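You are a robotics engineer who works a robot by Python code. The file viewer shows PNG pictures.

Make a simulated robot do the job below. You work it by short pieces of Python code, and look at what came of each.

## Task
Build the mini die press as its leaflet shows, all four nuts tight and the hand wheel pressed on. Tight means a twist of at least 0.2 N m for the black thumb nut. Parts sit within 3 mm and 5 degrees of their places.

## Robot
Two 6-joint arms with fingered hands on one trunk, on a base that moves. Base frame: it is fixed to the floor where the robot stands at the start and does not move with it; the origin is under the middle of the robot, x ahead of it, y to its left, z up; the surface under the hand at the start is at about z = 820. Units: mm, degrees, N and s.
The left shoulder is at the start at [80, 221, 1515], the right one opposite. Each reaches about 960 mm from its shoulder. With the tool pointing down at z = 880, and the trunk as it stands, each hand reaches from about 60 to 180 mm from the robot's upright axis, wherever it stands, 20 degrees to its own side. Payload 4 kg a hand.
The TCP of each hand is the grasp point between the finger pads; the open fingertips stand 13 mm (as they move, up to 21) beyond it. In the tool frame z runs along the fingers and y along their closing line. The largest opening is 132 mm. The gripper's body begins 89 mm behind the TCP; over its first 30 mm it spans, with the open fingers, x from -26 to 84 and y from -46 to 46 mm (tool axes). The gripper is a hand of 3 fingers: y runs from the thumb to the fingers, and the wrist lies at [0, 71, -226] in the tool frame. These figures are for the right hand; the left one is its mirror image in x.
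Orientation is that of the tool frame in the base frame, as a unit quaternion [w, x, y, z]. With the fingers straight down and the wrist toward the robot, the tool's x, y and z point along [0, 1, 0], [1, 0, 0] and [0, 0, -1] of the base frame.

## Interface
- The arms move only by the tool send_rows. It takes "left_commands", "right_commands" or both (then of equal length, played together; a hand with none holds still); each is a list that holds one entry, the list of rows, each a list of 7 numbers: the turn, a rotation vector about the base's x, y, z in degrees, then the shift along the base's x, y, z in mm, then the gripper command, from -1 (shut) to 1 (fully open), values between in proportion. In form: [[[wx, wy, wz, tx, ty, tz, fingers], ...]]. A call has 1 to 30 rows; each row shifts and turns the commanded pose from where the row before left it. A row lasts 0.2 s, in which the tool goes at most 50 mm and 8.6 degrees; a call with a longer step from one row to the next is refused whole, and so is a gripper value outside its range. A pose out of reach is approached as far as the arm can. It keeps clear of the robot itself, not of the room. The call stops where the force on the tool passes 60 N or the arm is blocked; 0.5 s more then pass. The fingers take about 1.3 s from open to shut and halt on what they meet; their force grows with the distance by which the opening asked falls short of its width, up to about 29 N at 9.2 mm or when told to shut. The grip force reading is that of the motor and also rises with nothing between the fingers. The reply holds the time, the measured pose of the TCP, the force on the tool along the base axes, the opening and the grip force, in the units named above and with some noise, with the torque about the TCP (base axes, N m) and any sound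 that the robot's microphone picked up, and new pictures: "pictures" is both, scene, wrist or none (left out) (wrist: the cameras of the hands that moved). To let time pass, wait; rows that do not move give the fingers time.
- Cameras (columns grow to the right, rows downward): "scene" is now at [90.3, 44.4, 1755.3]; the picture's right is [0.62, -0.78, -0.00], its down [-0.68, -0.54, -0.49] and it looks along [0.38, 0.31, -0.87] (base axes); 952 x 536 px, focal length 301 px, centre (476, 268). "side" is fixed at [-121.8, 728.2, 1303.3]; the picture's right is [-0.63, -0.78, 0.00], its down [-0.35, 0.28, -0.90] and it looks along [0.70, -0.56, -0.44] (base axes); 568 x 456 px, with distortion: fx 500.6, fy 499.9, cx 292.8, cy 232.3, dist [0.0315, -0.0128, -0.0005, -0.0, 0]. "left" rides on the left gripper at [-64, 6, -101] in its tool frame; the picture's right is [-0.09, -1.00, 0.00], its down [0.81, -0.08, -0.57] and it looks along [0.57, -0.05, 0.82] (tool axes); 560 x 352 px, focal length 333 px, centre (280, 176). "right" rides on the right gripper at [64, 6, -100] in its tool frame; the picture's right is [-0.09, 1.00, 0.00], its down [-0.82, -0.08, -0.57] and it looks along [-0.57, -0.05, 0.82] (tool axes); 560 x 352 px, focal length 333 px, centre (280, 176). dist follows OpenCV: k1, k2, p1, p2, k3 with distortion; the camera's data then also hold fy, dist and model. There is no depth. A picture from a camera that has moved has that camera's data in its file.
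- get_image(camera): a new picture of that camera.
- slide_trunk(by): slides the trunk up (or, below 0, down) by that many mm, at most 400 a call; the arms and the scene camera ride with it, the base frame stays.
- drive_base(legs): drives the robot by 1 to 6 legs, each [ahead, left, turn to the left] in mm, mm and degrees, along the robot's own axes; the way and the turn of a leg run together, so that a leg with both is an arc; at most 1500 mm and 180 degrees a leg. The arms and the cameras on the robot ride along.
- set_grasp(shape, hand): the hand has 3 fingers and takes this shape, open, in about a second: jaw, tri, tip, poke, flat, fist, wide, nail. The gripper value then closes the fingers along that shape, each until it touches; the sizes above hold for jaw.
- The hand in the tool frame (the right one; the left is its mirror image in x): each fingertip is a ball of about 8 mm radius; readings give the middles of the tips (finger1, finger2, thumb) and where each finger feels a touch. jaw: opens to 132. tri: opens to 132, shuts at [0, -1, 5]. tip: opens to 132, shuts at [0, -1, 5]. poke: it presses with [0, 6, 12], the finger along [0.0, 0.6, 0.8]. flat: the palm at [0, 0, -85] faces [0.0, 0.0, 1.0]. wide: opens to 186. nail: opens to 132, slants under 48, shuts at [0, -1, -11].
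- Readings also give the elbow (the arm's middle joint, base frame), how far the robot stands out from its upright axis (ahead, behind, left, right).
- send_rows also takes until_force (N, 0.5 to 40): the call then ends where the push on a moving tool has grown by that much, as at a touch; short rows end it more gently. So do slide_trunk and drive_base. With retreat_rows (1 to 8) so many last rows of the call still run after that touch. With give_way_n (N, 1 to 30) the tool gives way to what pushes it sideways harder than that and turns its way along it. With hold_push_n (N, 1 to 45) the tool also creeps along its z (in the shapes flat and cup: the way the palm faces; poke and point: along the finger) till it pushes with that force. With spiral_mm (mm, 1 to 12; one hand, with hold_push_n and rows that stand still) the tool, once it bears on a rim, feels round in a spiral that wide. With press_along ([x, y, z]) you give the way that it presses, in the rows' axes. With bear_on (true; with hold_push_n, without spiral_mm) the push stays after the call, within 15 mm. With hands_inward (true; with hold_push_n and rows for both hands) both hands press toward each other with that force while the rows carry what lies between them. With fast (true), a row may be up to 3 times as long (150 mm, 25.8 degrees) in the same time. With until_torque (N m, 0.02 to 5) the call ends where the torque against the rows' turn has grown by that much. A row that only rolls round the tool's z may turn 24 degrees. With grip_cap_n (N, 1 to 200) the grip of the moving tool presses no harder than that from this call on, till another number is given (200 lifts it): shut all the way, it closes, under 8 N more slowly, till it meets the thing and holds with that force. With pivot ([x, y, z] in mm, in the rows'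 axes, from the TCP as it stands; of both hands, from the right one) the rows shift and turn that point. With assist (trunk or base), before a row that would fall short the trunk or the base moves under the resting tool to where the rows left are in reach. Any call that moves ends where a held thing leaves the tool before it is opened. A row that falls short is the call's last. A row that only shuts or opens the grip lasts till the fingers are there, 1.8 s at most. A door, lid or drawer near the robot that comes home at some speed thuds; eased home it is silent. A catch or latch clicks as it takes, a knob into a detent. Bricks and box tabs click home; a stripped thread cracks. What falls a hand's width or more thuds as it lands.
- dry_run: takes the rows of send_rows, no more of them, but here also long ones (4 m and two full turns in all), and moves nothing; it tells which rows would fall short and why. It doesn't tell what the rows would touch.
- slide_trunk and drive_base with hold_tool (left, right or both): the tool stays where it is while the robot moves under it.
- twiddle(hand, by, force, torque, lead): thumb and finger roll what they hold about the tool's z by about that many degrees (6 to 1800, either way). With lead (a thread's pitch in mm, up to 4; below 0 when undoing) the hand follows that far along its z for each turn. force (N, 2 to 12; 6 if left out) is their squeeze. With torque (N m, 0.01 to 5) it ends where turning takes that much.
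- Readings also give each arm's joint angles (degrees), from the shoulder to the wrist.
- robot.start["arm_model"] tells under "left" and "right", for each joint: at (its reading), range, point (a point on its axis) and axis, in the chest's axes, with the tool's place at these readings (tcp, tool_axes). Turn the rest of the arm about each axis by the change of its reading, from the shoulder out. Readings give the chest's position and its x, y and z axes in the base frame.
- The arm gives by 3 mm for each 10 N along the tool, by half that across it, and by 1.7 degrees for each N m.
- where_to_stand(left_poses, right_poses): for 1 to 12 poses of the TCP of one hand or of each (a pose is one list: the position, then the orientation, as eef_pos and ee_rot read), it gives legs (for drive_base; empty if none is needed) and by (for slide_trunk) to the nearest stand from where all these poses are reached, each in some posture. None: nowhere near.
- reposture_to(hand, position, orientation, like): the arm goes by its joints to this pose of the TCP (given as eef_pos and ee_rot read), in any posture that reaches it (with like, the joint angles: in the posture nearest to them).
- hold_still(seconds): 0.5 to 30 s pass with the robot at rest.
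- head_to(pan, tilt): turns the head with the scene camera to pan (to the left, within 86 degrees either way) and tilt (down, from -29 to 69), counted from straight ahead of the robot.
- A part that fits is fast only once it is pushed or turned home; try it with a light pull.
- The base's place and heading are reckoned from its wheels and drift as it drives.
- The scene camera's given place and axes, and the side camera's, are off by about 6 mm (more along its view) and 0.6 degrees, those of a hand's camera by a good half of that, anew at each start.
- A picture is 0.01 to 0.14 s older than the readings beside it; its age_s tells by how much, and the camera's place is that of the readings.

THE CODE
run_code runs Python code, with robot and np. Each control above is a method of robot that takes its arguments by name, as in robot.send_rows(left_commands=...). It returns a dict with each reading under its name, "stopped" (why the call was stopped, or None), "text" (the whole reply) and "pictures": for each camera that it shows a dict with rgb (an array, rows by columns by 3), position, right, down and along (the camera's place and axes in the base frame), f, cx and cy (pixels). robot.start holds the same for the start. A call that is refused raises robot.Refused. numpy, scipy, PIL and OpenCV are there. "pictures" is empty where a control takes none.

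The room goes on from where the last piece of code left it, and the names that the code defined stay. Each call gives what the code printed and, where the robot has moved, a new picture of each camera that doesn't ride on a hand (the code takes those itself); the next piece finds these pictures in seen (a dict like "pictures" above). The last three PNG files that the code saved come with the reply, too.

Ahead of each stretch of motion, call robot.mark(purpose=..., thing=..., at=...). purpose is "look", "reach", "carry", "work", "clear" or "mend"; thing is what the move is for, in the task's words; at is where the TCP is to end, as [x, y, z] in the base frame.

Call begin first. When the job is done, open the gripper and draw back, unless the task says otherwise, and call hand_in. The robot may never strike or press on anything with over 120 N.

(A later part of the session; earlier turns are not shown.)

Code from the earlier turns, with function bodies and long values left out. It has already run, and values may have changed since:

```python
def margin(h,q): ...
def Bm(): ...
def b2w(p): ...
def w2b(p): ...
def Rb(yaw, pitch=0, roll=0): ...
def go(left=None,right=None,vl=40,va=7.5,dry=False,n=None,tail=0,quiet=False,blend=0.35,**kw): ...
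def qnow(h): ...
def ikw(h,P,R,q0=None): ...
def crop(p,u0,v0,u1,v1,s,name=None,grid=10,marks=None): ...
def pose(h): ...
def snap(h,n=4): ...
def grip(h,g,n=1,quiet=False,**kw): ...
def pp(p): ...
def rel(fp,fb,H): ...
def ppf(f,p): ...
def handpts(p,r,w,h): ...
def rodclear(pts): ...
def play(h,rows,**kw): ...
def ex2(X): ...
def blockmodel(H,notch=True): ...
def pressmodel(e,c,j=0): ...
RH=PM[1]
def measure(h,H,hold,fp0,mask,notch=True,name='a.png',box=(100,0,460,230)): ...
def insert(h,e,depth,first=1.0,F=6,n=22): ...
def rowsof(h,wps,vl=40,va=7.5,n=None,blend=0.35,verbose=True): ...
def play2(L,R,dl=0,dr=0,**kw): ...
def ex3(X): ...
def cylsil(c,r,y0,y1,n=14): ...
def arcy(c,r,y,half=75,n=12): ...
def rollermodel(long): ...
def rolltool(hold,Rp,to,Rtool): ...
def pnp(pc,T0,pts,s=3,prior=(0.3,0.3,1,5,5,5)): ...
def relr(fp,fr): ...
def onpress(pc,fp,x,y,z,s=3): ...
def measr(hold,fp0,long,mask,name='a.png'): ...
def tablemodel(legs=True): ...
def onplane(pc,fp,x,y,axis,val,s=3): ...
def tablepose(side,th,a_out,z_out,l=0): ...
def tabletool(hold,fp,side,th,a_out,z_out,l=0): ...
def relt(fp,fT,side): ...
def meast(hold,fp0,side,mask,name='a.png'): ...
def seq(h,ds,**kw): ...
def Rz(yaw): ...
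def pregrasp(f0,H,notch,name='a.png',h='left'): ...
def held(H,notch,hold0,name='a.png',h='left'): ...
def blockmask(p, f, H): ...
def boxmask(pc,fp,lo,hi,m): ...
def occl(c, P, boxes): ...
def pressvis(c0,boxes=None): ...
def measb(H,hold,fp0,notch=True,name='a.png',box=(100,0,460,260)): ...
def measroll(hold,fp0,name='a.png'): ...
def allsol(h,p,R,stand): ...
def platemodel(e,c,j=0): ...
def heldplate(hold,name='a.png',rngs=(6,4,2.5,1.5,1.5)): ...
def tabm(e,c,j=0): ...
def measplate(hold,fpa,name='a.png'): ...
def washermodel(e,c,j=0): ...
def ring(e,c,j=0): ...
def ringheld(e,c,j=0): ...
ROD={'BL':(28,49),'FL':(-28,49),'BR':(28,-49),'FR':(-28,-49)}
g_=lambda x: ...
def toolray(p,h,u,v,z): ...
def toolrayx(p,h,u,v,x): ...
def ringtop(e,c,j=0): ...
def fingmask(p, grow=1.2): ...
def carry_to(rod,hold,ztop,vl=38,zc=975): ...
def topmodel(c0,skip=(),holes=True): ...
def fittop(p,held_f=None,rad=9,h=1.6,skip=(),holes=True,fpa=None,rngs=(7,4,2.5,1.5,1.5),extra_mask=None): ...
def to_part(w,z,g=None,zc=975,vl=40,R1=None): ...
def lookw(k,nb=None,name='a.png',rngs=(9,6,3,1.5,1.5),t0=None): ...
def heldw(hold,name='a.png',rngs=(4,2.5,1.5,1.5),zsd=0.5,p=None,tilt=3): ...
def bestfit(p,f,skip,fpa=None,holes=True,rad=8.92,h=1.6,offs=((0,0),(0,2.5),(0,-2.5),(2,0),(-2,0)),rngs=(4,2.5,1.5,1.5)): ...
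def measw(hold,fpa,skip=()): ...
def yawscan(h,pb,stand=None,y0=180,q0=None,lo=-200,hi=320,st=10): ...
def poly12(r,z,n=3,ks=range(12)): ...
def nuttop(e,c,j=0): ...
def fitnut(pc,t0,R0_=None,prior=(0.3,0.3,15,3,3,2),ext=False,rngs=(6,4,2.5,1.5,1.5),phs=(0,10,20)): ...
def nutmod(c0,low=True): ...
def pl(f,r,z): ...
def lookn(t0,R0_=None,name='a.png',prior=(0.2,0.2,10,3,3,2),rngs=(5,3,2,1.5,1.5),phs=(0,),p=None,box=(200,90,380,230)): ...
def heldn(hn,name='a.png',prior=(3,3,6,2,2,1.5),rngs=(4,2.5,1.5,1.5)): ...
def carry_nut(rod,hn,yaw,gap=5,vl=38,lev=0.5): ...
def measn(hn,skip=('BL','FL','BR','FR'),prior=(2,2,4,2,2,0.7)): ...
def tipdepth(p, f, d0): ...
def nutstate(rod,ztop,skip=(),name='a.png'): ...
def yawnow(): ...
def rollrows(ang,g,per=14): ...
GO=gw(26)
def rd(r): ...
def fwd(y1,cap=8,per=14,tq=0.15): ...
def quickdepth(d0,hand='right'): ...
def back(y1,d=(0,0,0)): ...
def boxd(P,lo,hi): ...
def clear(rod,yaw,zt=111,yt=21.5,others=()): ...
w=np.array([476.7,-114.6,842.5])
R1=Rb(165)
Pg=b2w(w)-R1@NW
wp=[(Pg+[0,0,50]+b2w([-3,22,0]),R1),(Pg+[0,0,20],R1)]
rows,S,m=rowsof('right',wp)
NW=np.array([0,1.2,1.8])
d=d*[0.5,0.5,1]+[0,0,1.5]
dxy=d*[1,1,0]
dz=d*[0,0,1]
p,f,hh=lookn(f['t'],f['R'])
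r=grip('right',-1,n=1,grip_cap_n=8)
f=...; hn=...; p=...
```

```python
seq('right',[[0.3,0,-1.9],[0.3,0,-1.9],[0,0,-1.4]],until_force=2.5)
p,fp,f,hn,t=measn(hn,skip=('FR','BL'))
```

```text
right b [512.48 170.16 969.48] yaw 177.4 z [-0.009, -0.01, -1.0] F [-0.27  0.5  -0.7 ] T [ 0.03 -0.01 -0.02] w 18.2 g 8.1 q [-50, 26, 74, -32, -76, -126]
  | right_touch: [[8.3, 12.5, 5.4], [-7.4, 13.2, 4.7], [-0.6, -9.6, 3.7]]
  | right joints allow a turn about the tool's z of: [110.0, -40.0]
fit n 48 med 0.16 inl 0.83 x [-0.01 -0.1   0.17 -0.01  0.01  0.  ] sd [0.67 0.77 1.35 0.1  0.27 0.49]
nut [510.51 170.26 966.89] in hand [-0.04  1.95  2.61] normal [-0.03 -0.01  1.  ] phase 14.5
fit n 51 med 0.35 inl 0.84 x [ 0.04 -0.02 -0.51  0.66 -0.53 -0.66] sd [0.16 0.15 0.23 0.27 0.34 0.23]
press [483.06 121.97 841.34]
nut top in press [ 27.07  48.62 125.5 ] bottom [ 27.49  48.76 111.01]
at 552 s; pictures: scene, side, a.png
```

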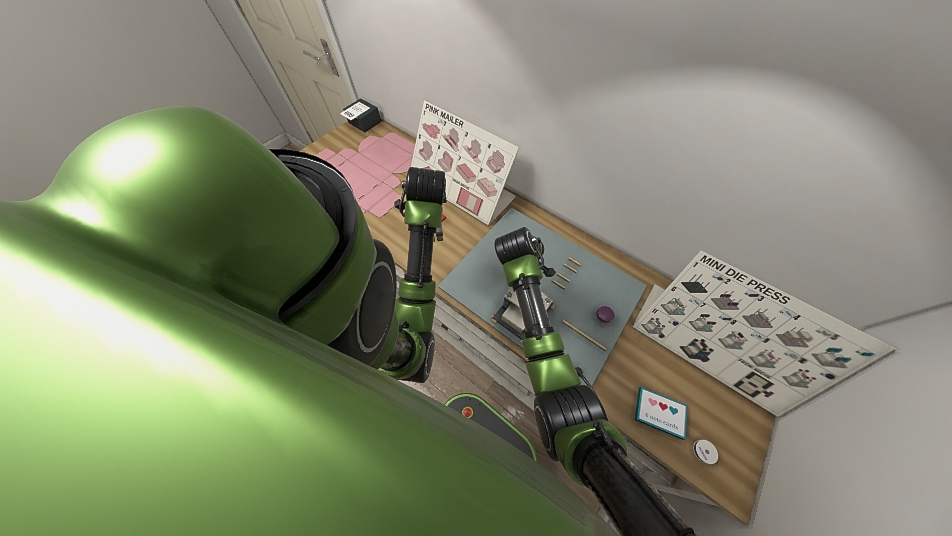

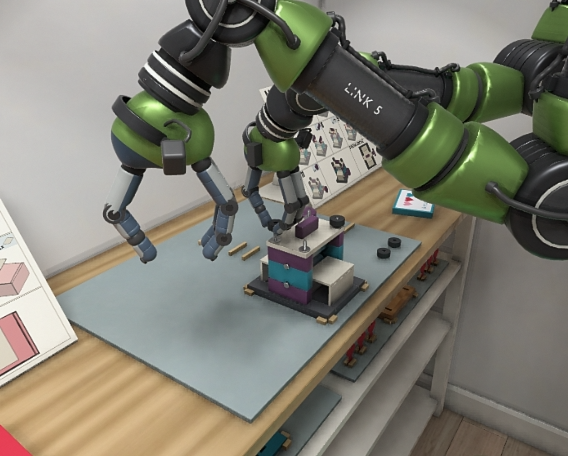

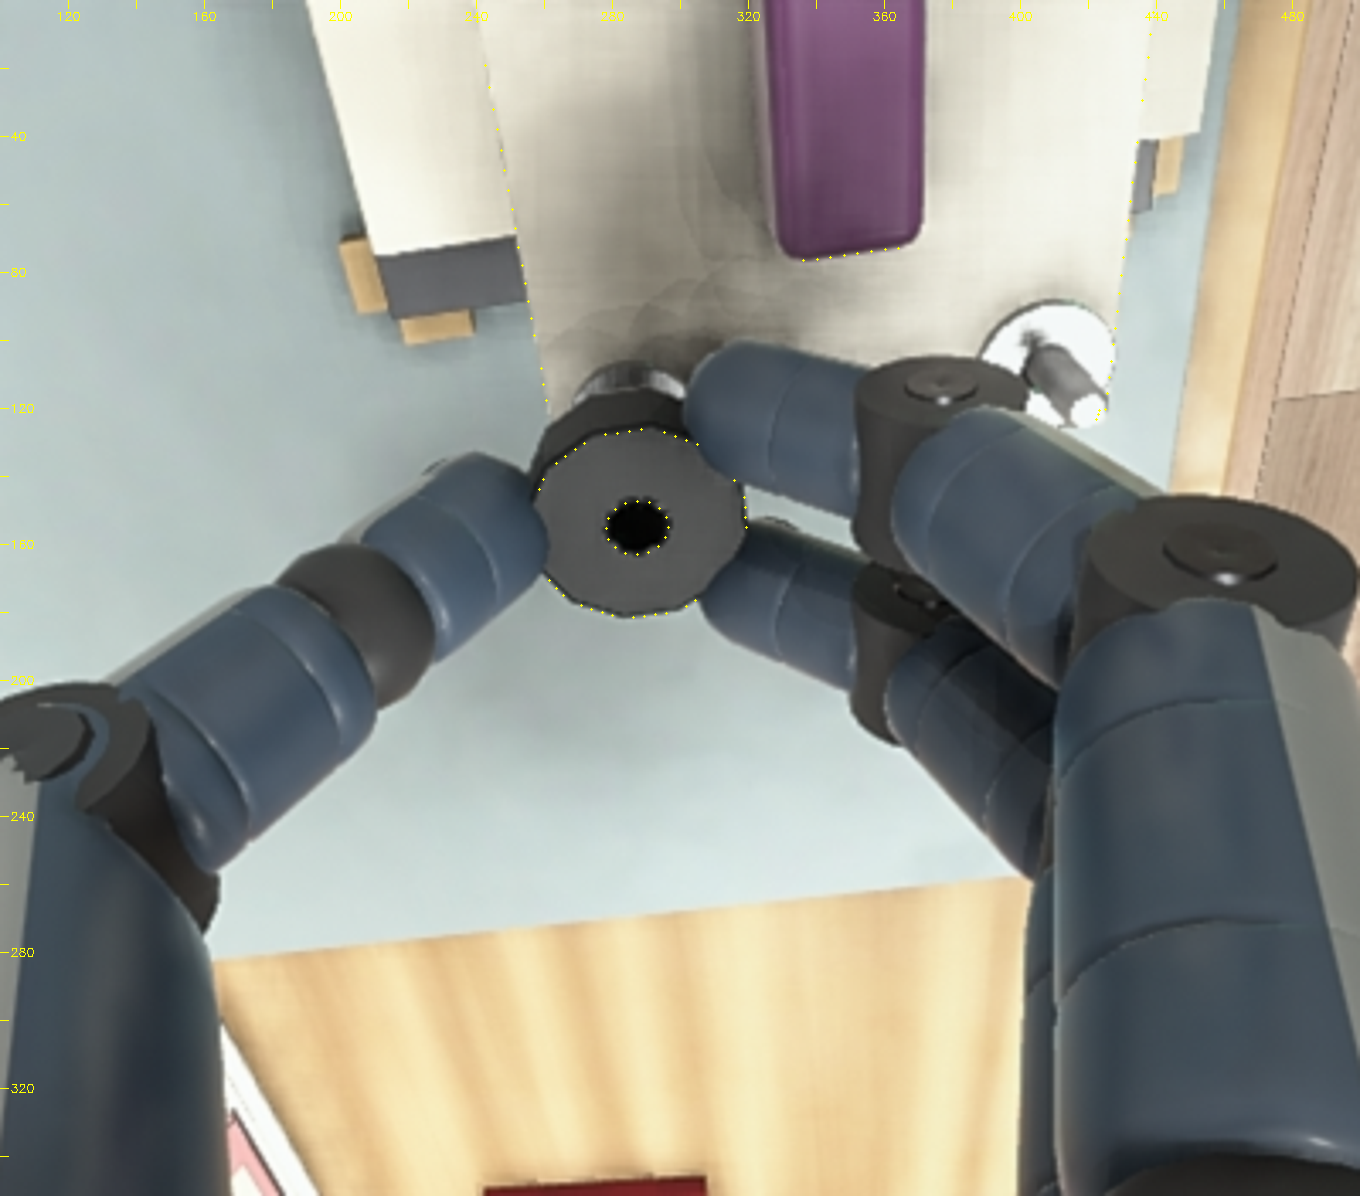

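```python
seq('right',[[0.3,0.1,-0.8],[0.1,0,-0.9]]+[[0,0,-1.0]]*13,until_force=2.5)
p,fp,f,hn,t=measn(hn,skip=('FR','BL')); print(tipdepth(p,f,3.5))
```

```text
STOPPED: stopped in row 15 (right hand): the force on the tool changed by as much as was asked; the commanded pose now lies on the row's line, as far along as the tool got
right b [512.13 170.75 957.18] yaw 177.4 z [-0.011, -0.01, -1.0] F [0.82 1.74 0.2 ] T [0.01 0.03 0.  ] w 18.3 g 8.4 q [-50, 26, 72, -32, -75, -125]
  | right_touch: [[7.5, 11.3, 5.0], [-6.5, 12.6, 5.1], [0.4, -9.4, 4.2]]
  | right joints allow a turn about the tool's z of: [100.0, -40.0]
  | stopped in row 15 (right hand): the force on the tool changed by as much as was asked; the commanded pose now lies on the row's line, as far along as the tool got
fit n 46 med 0.13 inl 0.89 x [0.26 0.14 0.74 0.36 0.05 0.25] sd [0.65 0.74 1.34 0.1  0.27 0.5 ]
nut [510.5  170.99 954.85] in hand [-0.19  1.62  2.34] normal [-0.02 -0.01  1.  ] phase 15.3
fit n 45 med 0.22 inl 0.87 x [ 0.05 -0.01 -0.35  0.15  1.9  -1.49] sd [0.17 0.15 0.16 0.24 0.35 0.19]
press [482.55 121.9  840.51]
nut top in press [ 27.66  49.36 114.29] bottom [28.01 49.55 99.79]
(np.float64(161.40919378005518), np.float64(3.7500000000000027))
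at 556 s; pictures: scene, side, a.png
```

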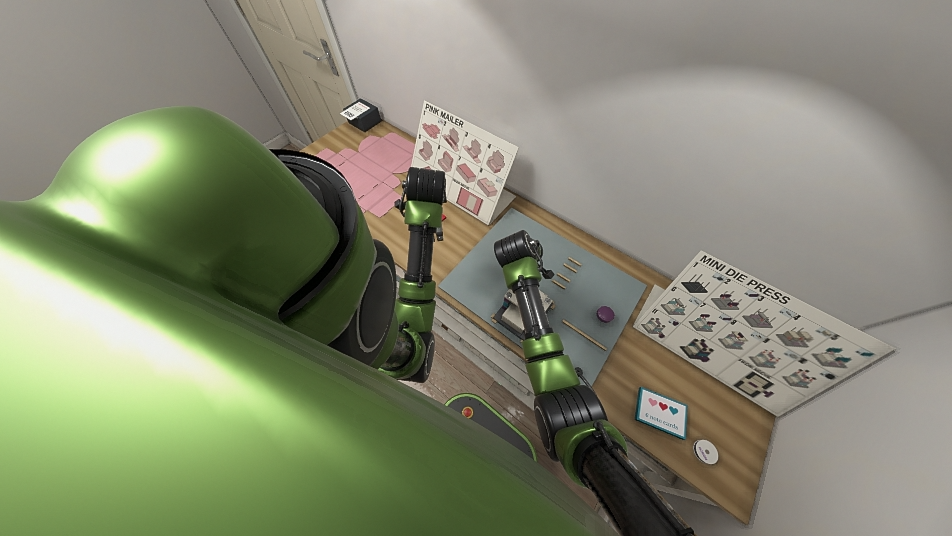

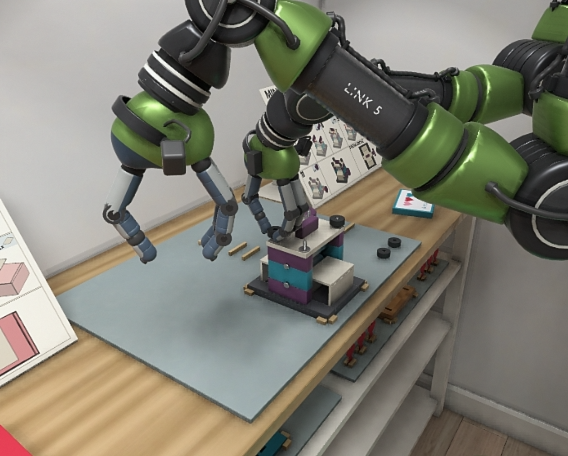

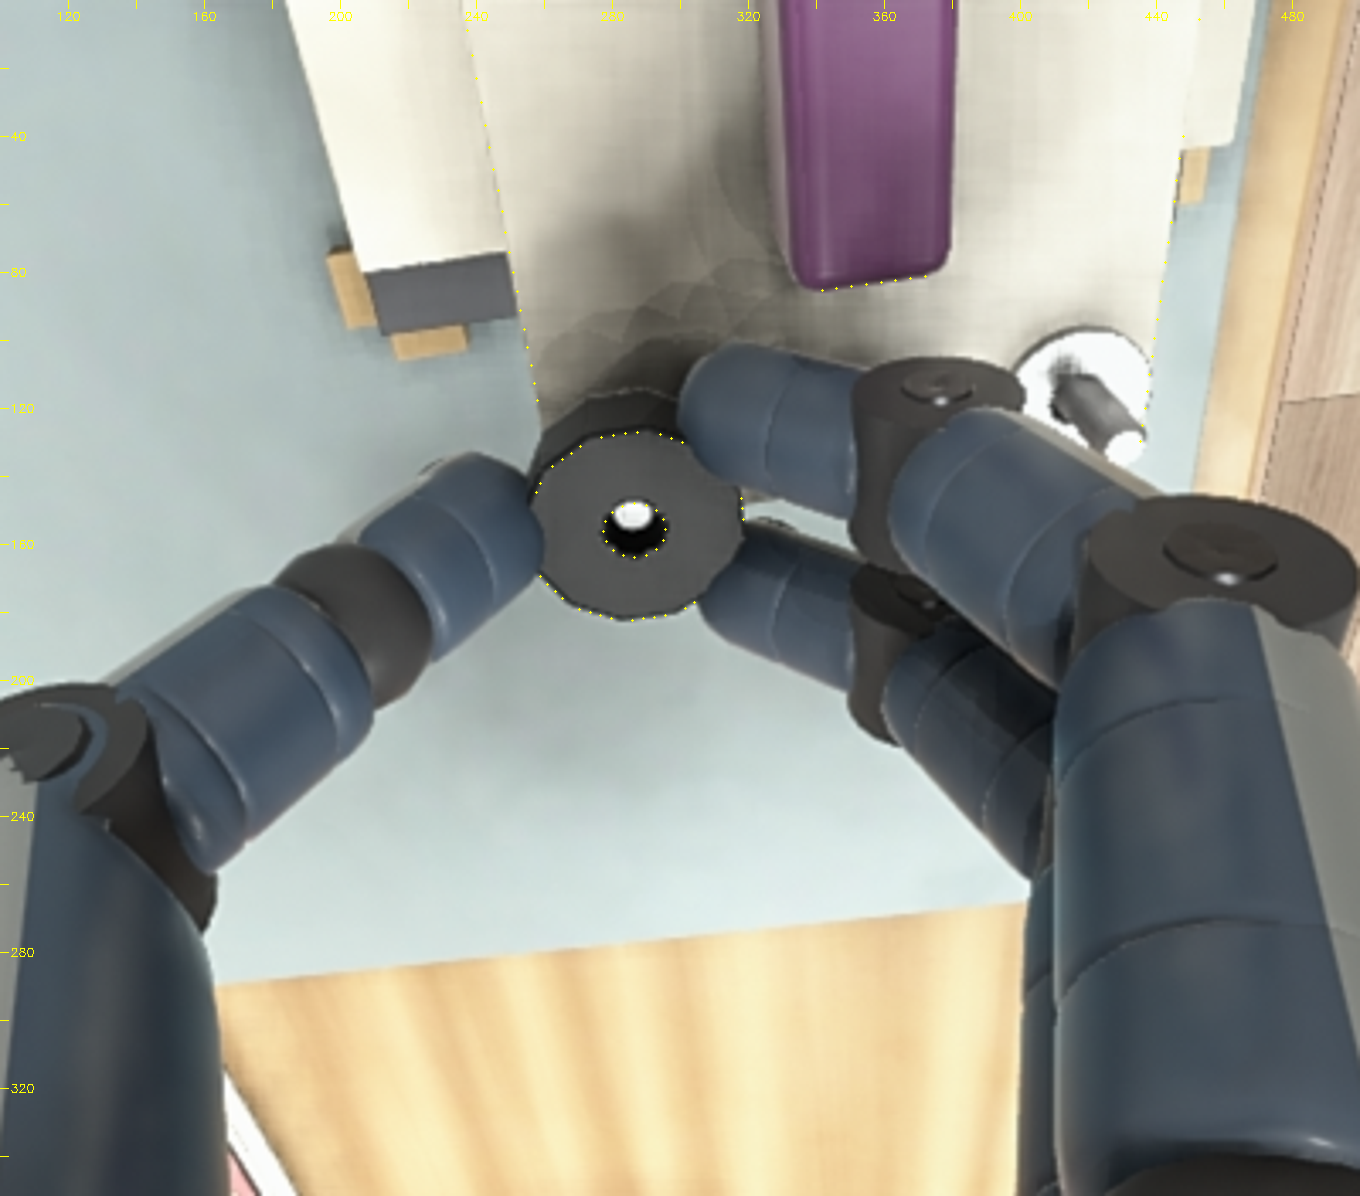

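```python
HAND='right'
def yawnow():
    P,R=pose(HAND); Rr=Bm().T@R; return np.degrees(np.arctan2(Rr[1,1],Rr[0,1]))%360
def rollrows(ang,g,per=14,d=(0,0,0)):
    z=pose(HAND)[1][:,2]; n=int(np.ceil(abs(ang)/per))
    return [[*map(float,z*ang/n),*map(float,b2w(d)/n),g]]*n
def rd(r):
    h=HAND; P,R=pose(h); T=np.array(r[h+'_torque']); F=w2b(r[h+'_force'])
    print('t',r['clock'],'yaw %.1f'%yawnow(),'b',w2b(P),'F',F,'Tz %.2f'%T[2],'w',r[h+'_gripper_width'],'g',r[h+'_grasp_force'],(r['stopped'] or '')[:70],[l for l in r['text'].split('\n') if 'sound' in l or 'hear' in l or 'click' in l or 'crack' in l] or '')
def back(y1,d=(0,0,0)):
    rows=[[0,0,0,0,0,0,GO]]+rollrows(yawnow()-y1,GO,22)
    if np.linalg.norm(d)>0.05: rows+=[[0,0,0,*map(float,b2w(d)),GO]]
    return play(HAND,rows)
def fwd(y1,cap=8,per=17.5,tq=0.15):
    return play(HAND,[[0,0,0,0,0,0,-1]]+rollrows(yawnow()-y1,-1,per),grip_cap_n=cap,until_torque=tq)
robot.mark(purpose='work',thing='second thumb nut',at=[float(x) for x in f['t']-[0,0,3]])
q=qnow('right')
for y in(150,120,100,91,85):
    q,ok=ikw('right',pose('right')[0],Rb(y),q); print(y,ok,q.round(),round(margin('right',q)))
d=w2b(f['t']-p['P'])*[0.9,0.9,0]+[0,0,-0.8]; print(d)
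r=play('right',rollrows(86,-1,8.0,d),until_torque=0.15); rd(r)
for i in range(3):
    r=back(177); quickdepth(3)
    r=fwd(91); rd(r)
    if r['stopped']: break
p=snap('right'); crop(p,200,80,400,220,7,'a.png');
```

```text
150 True [-52.  31.  63. -39. -88. -99.] 27
120 True [ -52.   39.   50.  -38. -103.  -73.] 12
100 True [ -50.   45.   39.  -31. -109.  -54.] 6
91 True [ -50.   48.   33.  -27. -111.  -45.] 4
85 True [ -49.   50.   29.  -24. -112.  -39.] 3
[-1.47  0.22 -0.8 ]
t 558.4 yaw 91.0 b [511.15 169.36 956.42] F [-2.79 -2.41  3.1 ] Tz 0.03 w 18.9 g 8.0  
   nut in hand [-1.22  0.74  0.45] phase 21.1 tip depth [161.65   3.5 ]
t 563.7 yaw 91.0 b [510.18 169.1  954.73] F [-3.34 -2.15  0.4 ] Tz 0.05 w 16.2 g 8.1  
   nut in hand [0.34 0.89 0.82] phase 27.7 tip depth [163.96   3.25]
t 569.2 yaw 91.2 b [510.4  169.36 956.04] F [-4.06 -0.69 -0.3 ] Tz 0.01 w 17.7 g 8.3  
   nut in hand [-1.68  1.78  0.8 ] phase 1.7 tip depth [165.11   3.05]
t 574.0 yaw 91.0 b [510.89 169.03 954.74] F [-5.33 -2.19  1.  ] Tz 0.04 w 17.3 g 8.1
at 574 s; pictures: scene, side, a.png
```

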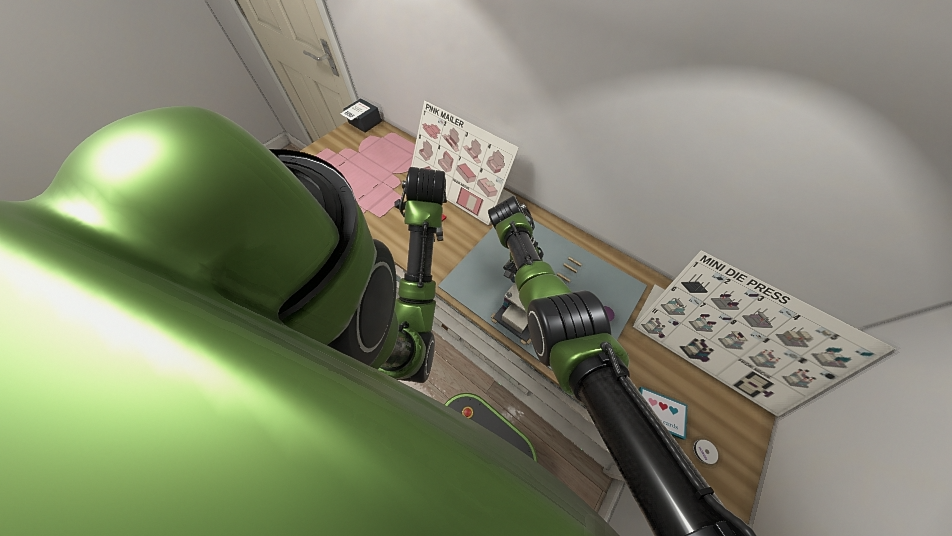

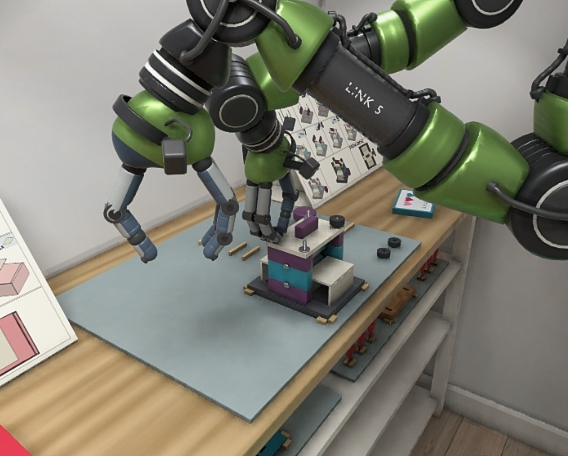

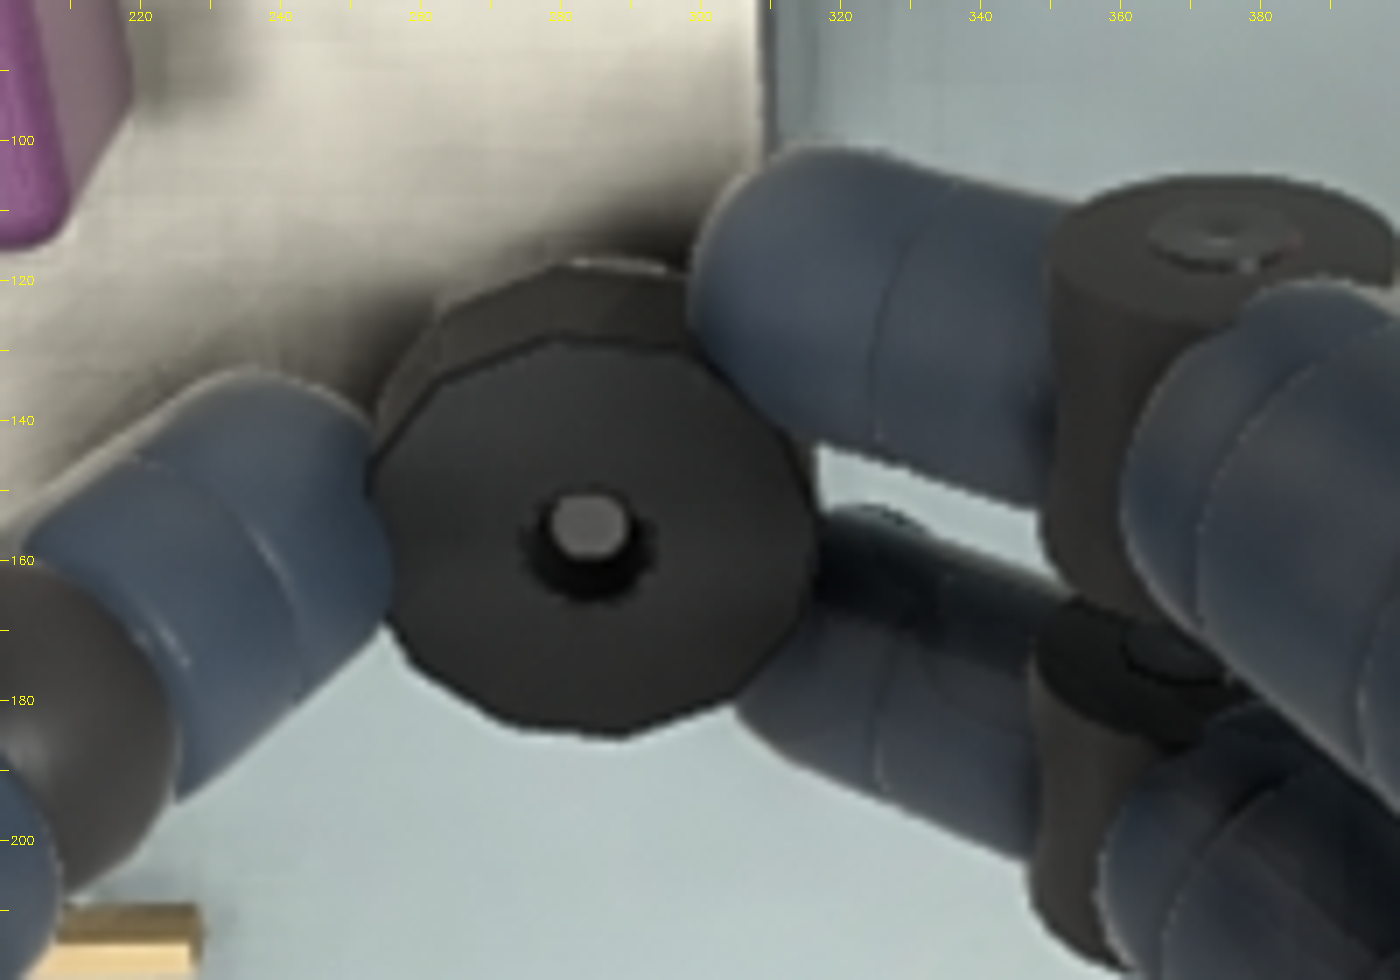

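```python
def rundown(y0,y1,n,d0=(0,0,0),dep=2.8,per=17.5,zw=1.3):
    zs=[]; d=np.array(d0,float)
    for i in range(n):
        r=back(y0,d); d=np.zeros(3)
        p,f,hh=quickdepth(dep); td=tipdepth(p,f,dep); dep=td[1] if td else dep-0.2
        zs.append(hh[1][2])
        if len(zs)>=3 and np.mean(zs[-3:])>zw+0.3: d[2]=-min(np.mean(zs[-3:])-zw+0.3,1.0); zs=[]
        r=fwd(y1,per=per if dep>0.5 else 13,tq=0.15 if dep>0.5 else 0.12); rd(r)
        if r['stopped'] or abs(r[HAND+'_torque'][2])>0.11: break
    return dep
dep=rundown(177,91,16,(-1.0,0,0))
p=snap('right'); crop(p,200,80,400,220,7,'a.png');
```

```text
nut in hand [-0.52  0.03  1.88] phase 4.2 tip depth [168.93   3.  ]
t 579.9 yaw 91.2 b [510.83 168.93 954.96] F [-0.51 -2.46  1.5 ] Tz 0.00 w 18.3 g 8.6  
   nut in hand [-1.23  0.51  1.53] phase 6.0 tip depth [169.8   2.7]
t 584.4 yaw 91.3 b [510.63 169.2  953.81] F [-3.58 -1.56  0.7 ] Tz 0.01 w 17.1 g 7.8  
   nut in hand [-1.38 -0.5   2.09] phase 15.0 tip depth [166.47   2.45]
t 590.5 yaw 91.1 b [509.73 169.38 954.99] F [-5.55  2.04 -0.4 ] Tz 0.01 w 18.9 g 7.6  
   nut in hand [-0.6  -0.07  1.33] phase 24.6 tip depth [179.32   2.35]
t 596.0 yaw 91.1 b [507.94 170.97 954.69] F [-2.81  2.49  0.9 ] Tz 0.04 w 18.3 g 7.3  
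   nut in hand [-0.94 -0.27  1.57] phase 9.2 tip depth [166.95   2.05]
t 600.5 yaw 91.2 b [509.77 170.23 954.01] F [-4.58  0.72  2.4 ] Tz 0.03 w 18.1 g 8.6  
   nut in hand [-0.54 -0.61  2.01] phase 16.7 tip depth [168.86   1.75]
t 605.8 yaw 91.5 b [511.42 170.72 955.4 ] F [-4.55  1.54 -1.3 ] Tz 0.04 w 19.2 g 7.7  
   nut in hand [-1.08 -0.17  1.22] phase 21.6 tip depth [179.97   1.65]
t 611.1 yaw 91.0 b [509.14 169.42 954.13] F [-2.82  3.53  0.5 ] Tz 0.03 w 17.7 g 7.6  
   nut in hand [-0.99  0.06  1.34] phase 27.5 tip depth [169.22   1.45]
t 616.3 yaw 92.3 b [508.95 170.08 953.11] F [-3.58  0.21 -0.1 ] Tz 0.03 w 17.1 g 8.4  
   nut in hand [-1.45 -1.56  1.95] phase 8.8 tip depth [163.18   1.3 ]
t 621.9 yaw 91.1 b [507.36 169.05 954.41] F [-3.68  2.74  0.2 ] Tz 0.02 w 18.5 g 8.2  
   nut in hand [-2.23 -1.26  1.8 ] phase 29.8 tip depth [160.59   1.05]
t 627.7 yaw 91.0 b [507.95 169.8  953.97] F [-5.38  5.12  0.4 ] Tz 0.04 w 17.9 g 8.0  
   nut in hand [-1.54 -1.67  2.4 ] phase 22.9 tip depth [162.54   0.85]
t 634.0 yaw 91.1 b [506.32 170.37 953.34] F [-4.55  4.04  0.2 ] Tz 0.04 w 18.2 g 8.5  
   nut in hand [-1.92 -1.16  2.56] phase 8.5 tip depth [165.3    0.85]
t 639.8 yaw 91.2 b [509.11 170.26 953.29] F [-1.25  2.86  0.1 ] Tz -0.01 w 19.1 g 8.0  
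   nut in hand [-2.04 -0.53  1.57] phase 24.8 tip depth [159.9   0.8]
t 645.4 yaw 91.4 b [510.48 171.87 954.33] F [-4.25  2.91 -0.4 ] Tz 0.04 w 18.7 g 7.7  
   nut in hand [-1.42 -1.04  0.98] phase 8.3 tip depth [173.04   0.45]
t 651.6 yaw 91.0 b [508.21 169.92 952.16] F [-5.74  2.1  -0.3 ] Tz 0.06 w 17.9 g 8.3  
   nut in hand [-0.37 -1.54 -0.11] phase 4.6 tip depth [118.1   -0.15]
t 655.4 yaw 93.2 b [509.49 170.32 950.98] F [1.33 1.7  0.8 ] Tz 0.02 w 19.0 g 7.6  
   nut in hand [-1.6  -1.83  0.96] phase 2.3 tip depth [166.23   0.5 ]
t 660.9 yaw 90.9 b [509.93 170.59 953.54] F [-1.64  4.02  0.1 ] Tz 0.00 w 17.9 g 8.1
at 661 s; pictures: scene, side, a.png
```

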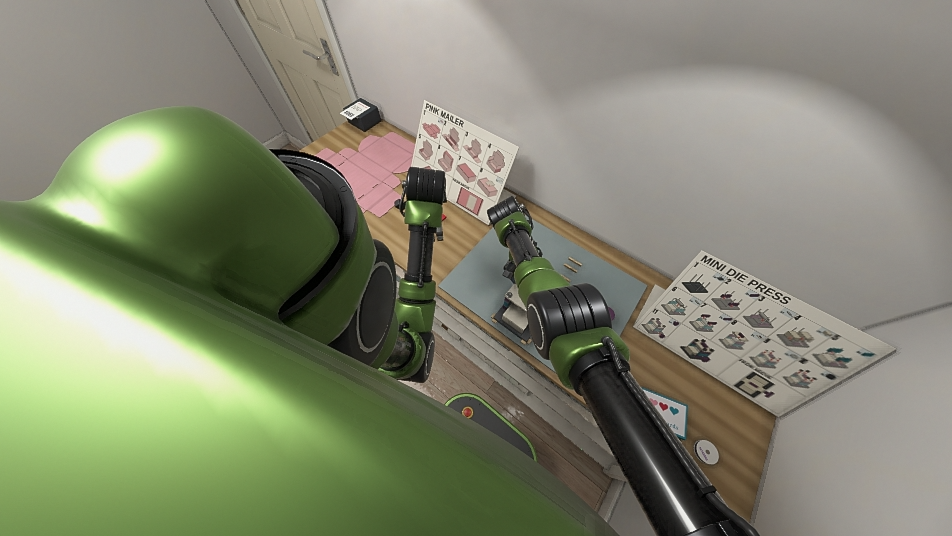

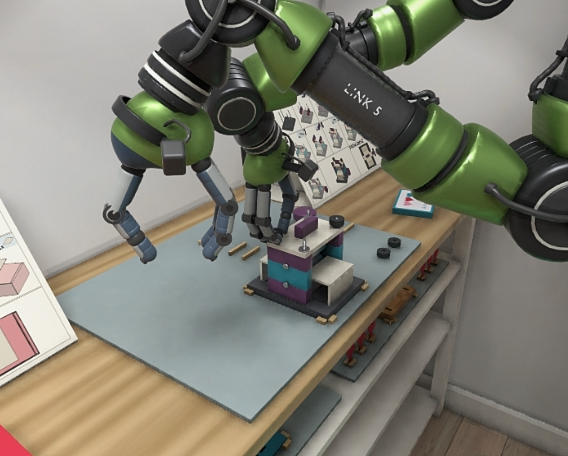

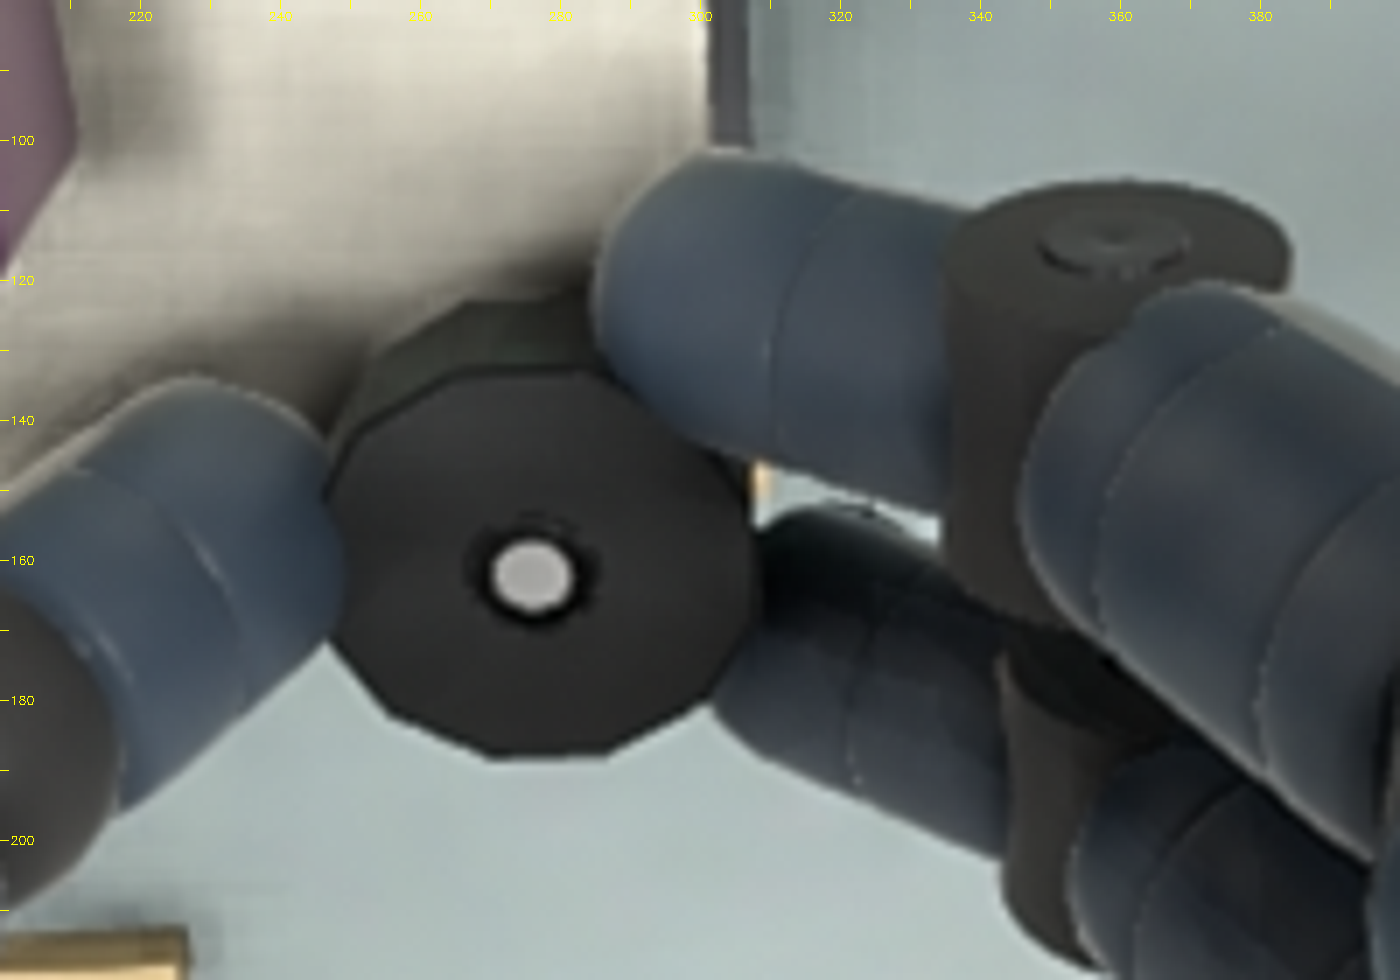

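```python
def rundown(y0,y1,n,d0=(0,0,0),dep=2.8,per=17.5,zw=1.5):
    es=[]; d=np.array(d0,float)
    for i in range(n):
        r=back(y0,d); d=np.zeros(3)
        p,f,hh=quickdepth(dep); td=tipdepth(p,f,dep); dep=td[1] if td else dep-0.2
        es.append(w2b(p['R']@(hh[1]-[0,0.3,zw])))
        if len(es)>=3:
            m=np.mean(es[-3:],0)
            if np.linalg.norm(m[:2])>0.8 or m[2]<-0.4: d=np.clip(m*[0.8,0.8,1],-1.2,1.2); d[2]=min(d[2]-0.2,0); es=[]
        r=fwd(y1,per=per if dep>0.5 else 14.5,tq=0.15 if dep>0.5 else 0.12); rd(r)
        if r['stopped'] or abs(r[HAND+'_torque'][2])>0.11: break
    return dep
dep=rundown(177,91,6,(1.3,1.3,0),dep=0.3)
p=snap('right'); crop(p,200,80,400,220,7,'a.png');
```

```text
nut in hand [ 0.66 -1.34  0.38] phase 22.7 tip depth [161.98   0.4 ]
t 666.4 yaw 91.3 b [512.18 171.82 951.26] F [0.71 2.08 0.7 ] Tz 0.01 w 19.8 g 7.9  
   nut in hand [-0.27 -1.31  0.97] phase 20.3 tip depth [159.18   0.4 ]
t 671.1 yaw 90.8 b [510.19 169.74 952.9 ] F [ 3.23 -0.01  0.4 ] Tz 0.05 w 19.8 g 8.3  
   nut in hand [ 1.32 -1.27  1.65] phase 1.6 tip depth [168.95   0.3 ]
t 676.4 yaw 90.8 b [511.04 171.04 952.44] F [ 0.96  0.45 -0.4 ] Tz 0.05 w 18.2 g 8.0  
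   nut in hand [ 1.03 -1.3   1.05] phase 20.8 tip depth [167.15   0.1 ]
t 682.0 yaw 93.8 b [512.17 169.28 951.56] F [-0.16  0.15  0.6 ] Tz 0.07 w 16.3 g 8.3 stopped in row 7 (right hand): the torque grew by the amount asked; th
at 682 s; pictures: scene, side, a.png
```

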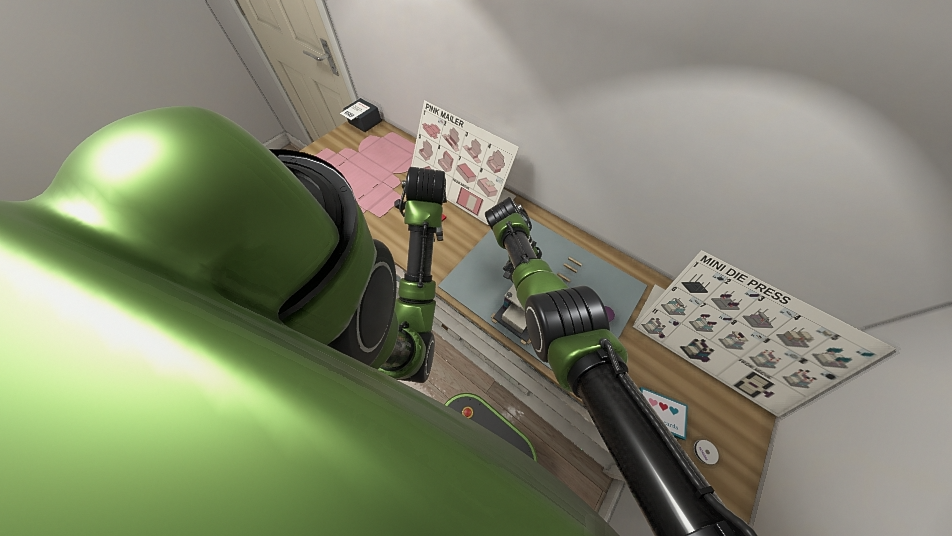

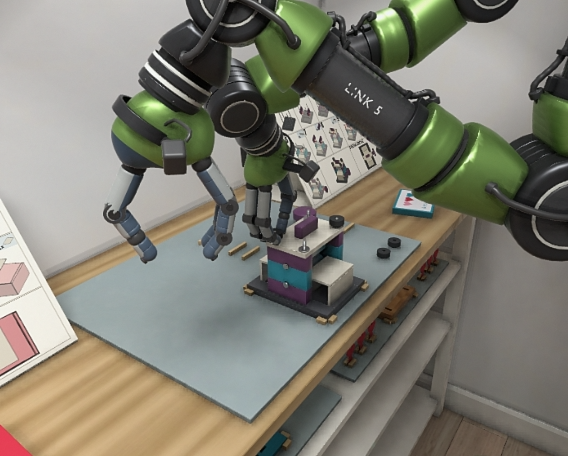

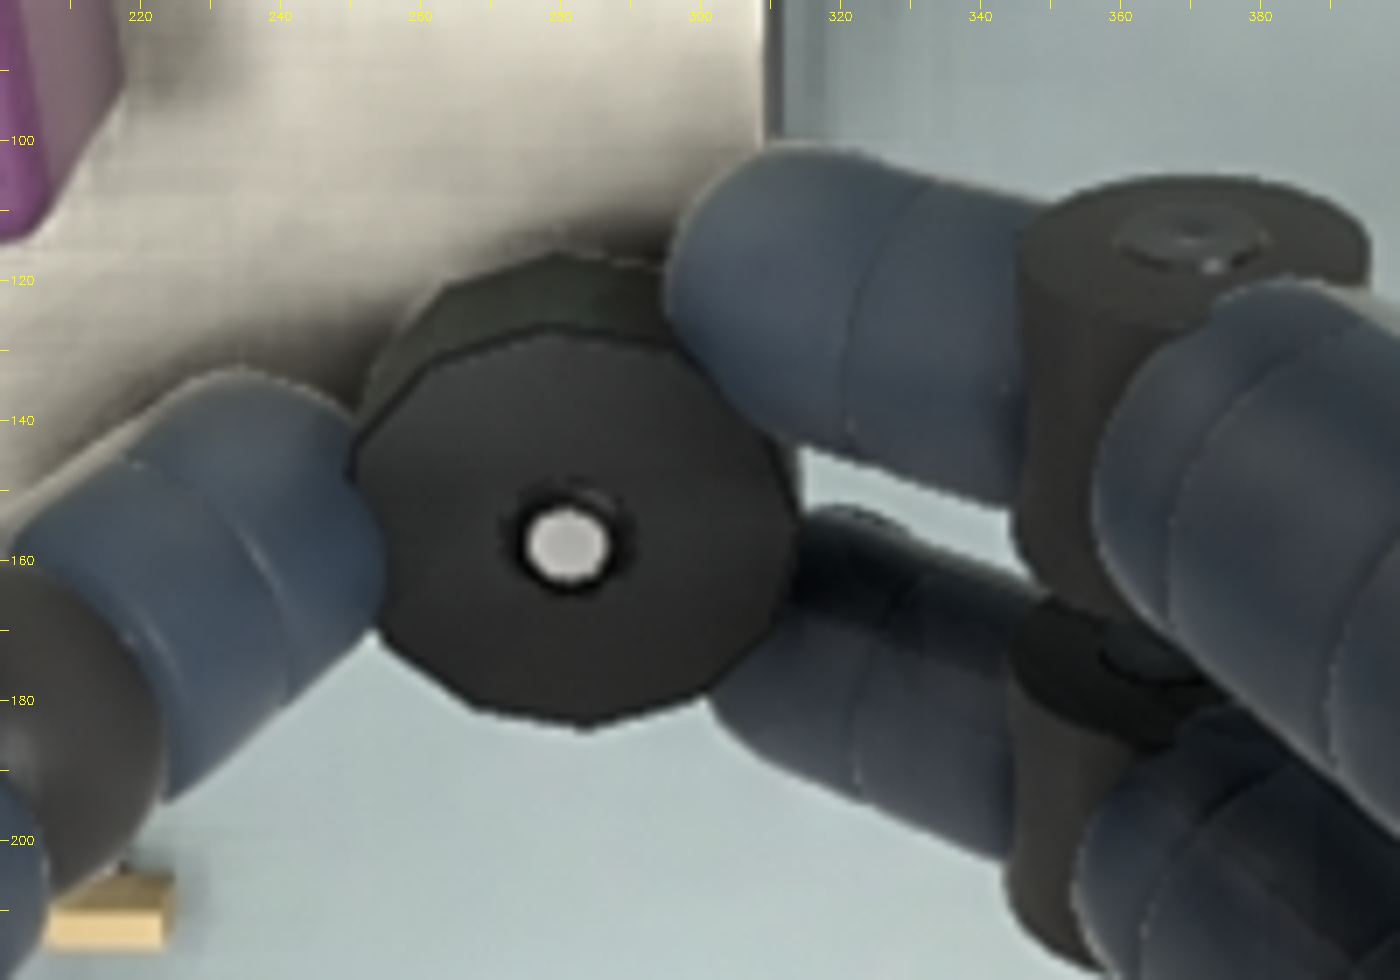

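```python
def tighten(y0,y1,tq=0.34,per=4):
    r=back(y0); quickdepth(0)
    r=play(HAND,[[0,0,0,0,0,0,-1]],grip_cap_n=20); rd(r)
    r=play(HAND,rollrows(yawnow()-y1,-1,per),until_torque=tq); rd(r); print(r[HAND+'_torque'],r.get(HAND+'_touch'))
    p,f,hh=quickdepth(0); return p
p=tighten(176,92); crop(p,200,80,400,220,7,'a.png');
```

```text
nut in hand [-1.15 -0.53  0.9 ] phase 3.4 tip depth [163.75  -0.2 ]
t 686.2 yaw 175.9 b [511.13 168.   952.07] F [-1.    1.23  0.3 ] Tz 0.05 w 19.3 g 13.7  
t 691.1 yaw 93.3 b [509.39 171.   951.77] F [-7.33  0.58 -1.1 ] Tz 0.30 w 19.5 g 20.3  
[0.01, 0.1, 0.3] [[7.7, 7.0, 3.9], [-7.5, 10.0, 4.6], [1.1, -13.2, 2.3]]
   nut in hand [-1.92 -1.13  0.68] phase 17.6 tip depth [121.78  -0.5 ]
at 691 s; pictures: scene, side, a.png
```

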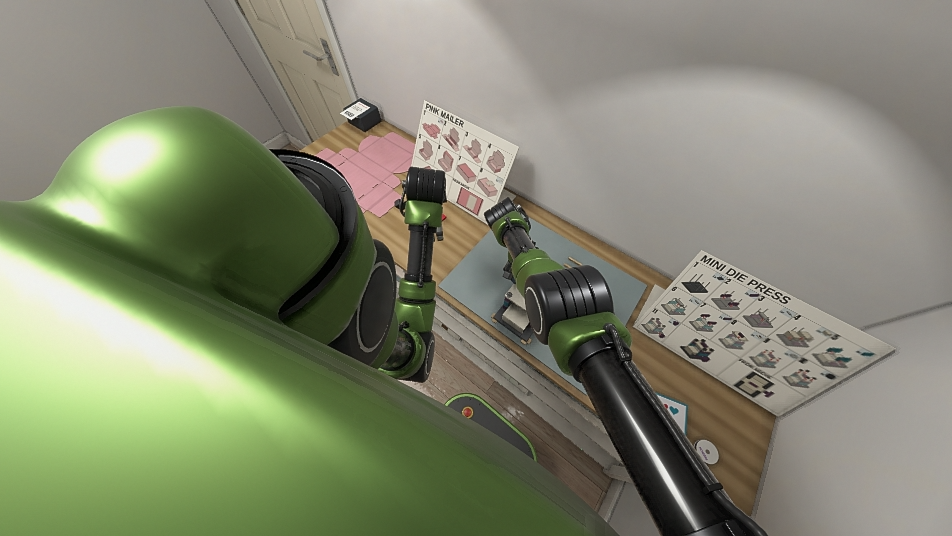

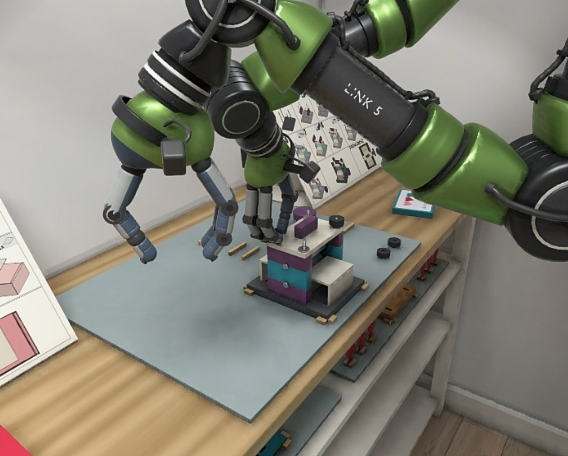

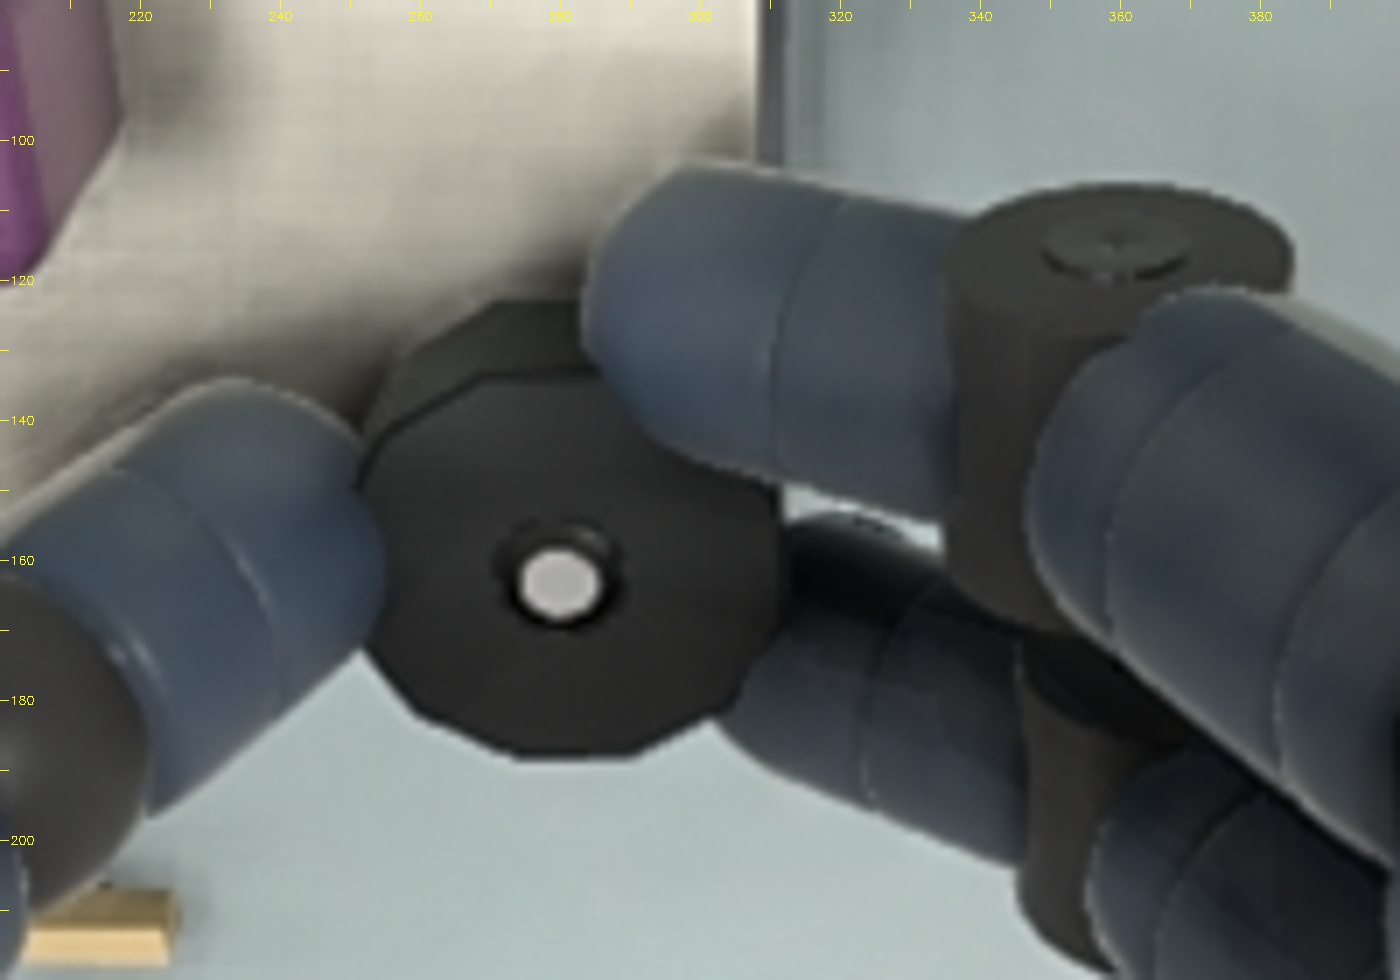

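```python
def tighten(y0,y1,tq=0.34,per=4,d=(0,0,0)):
    r=back(y0,d); quickdepth(0)
    r=play(HAND,[[0,0,0,0,0,0,-1]]*2,grip_cap_n=20); rd(r)
    r=play(HAND,rollrows(yawnow()-y1,-1,per),until_torque=tq); rd(r); print(r[HAND+'_torque'],r.get(HAND+'_touch'))
    p,f,hh=quickdepth(0); return p
p=tighten(135,103,tq=0.35,per=3); crop(p,200,80,400,220,7,'a.png');
```

```text
nut in hand [0.14 0.74 0.44] phase 17.1 tip depth [122.03  -0.55]
t 694.9 yaw 134.1 b [512.96 168.32 953.01] F [-1.47 -1.45 -0.4 ] Tz 0.11 w 20.9 g 20.2  
t 698.4 yaw 103.6 b [509.34 170.12 952.91] F [-7.16 -2.39 -0.2 ] Tz 0.21 w 19.0 g 20.2  
[0.01, 0.05, 0.21] [[8.2, 7.4, 3.4], [-8.1, 12.0, 4.9], [-0.4, -12.2, 2.4]]
   nut in hand [-1.72 -0.16  1.1 ] phase 16.6 tip depth [122.87  -0.55]
at 698 s; pictures: scene, side, a.png
```

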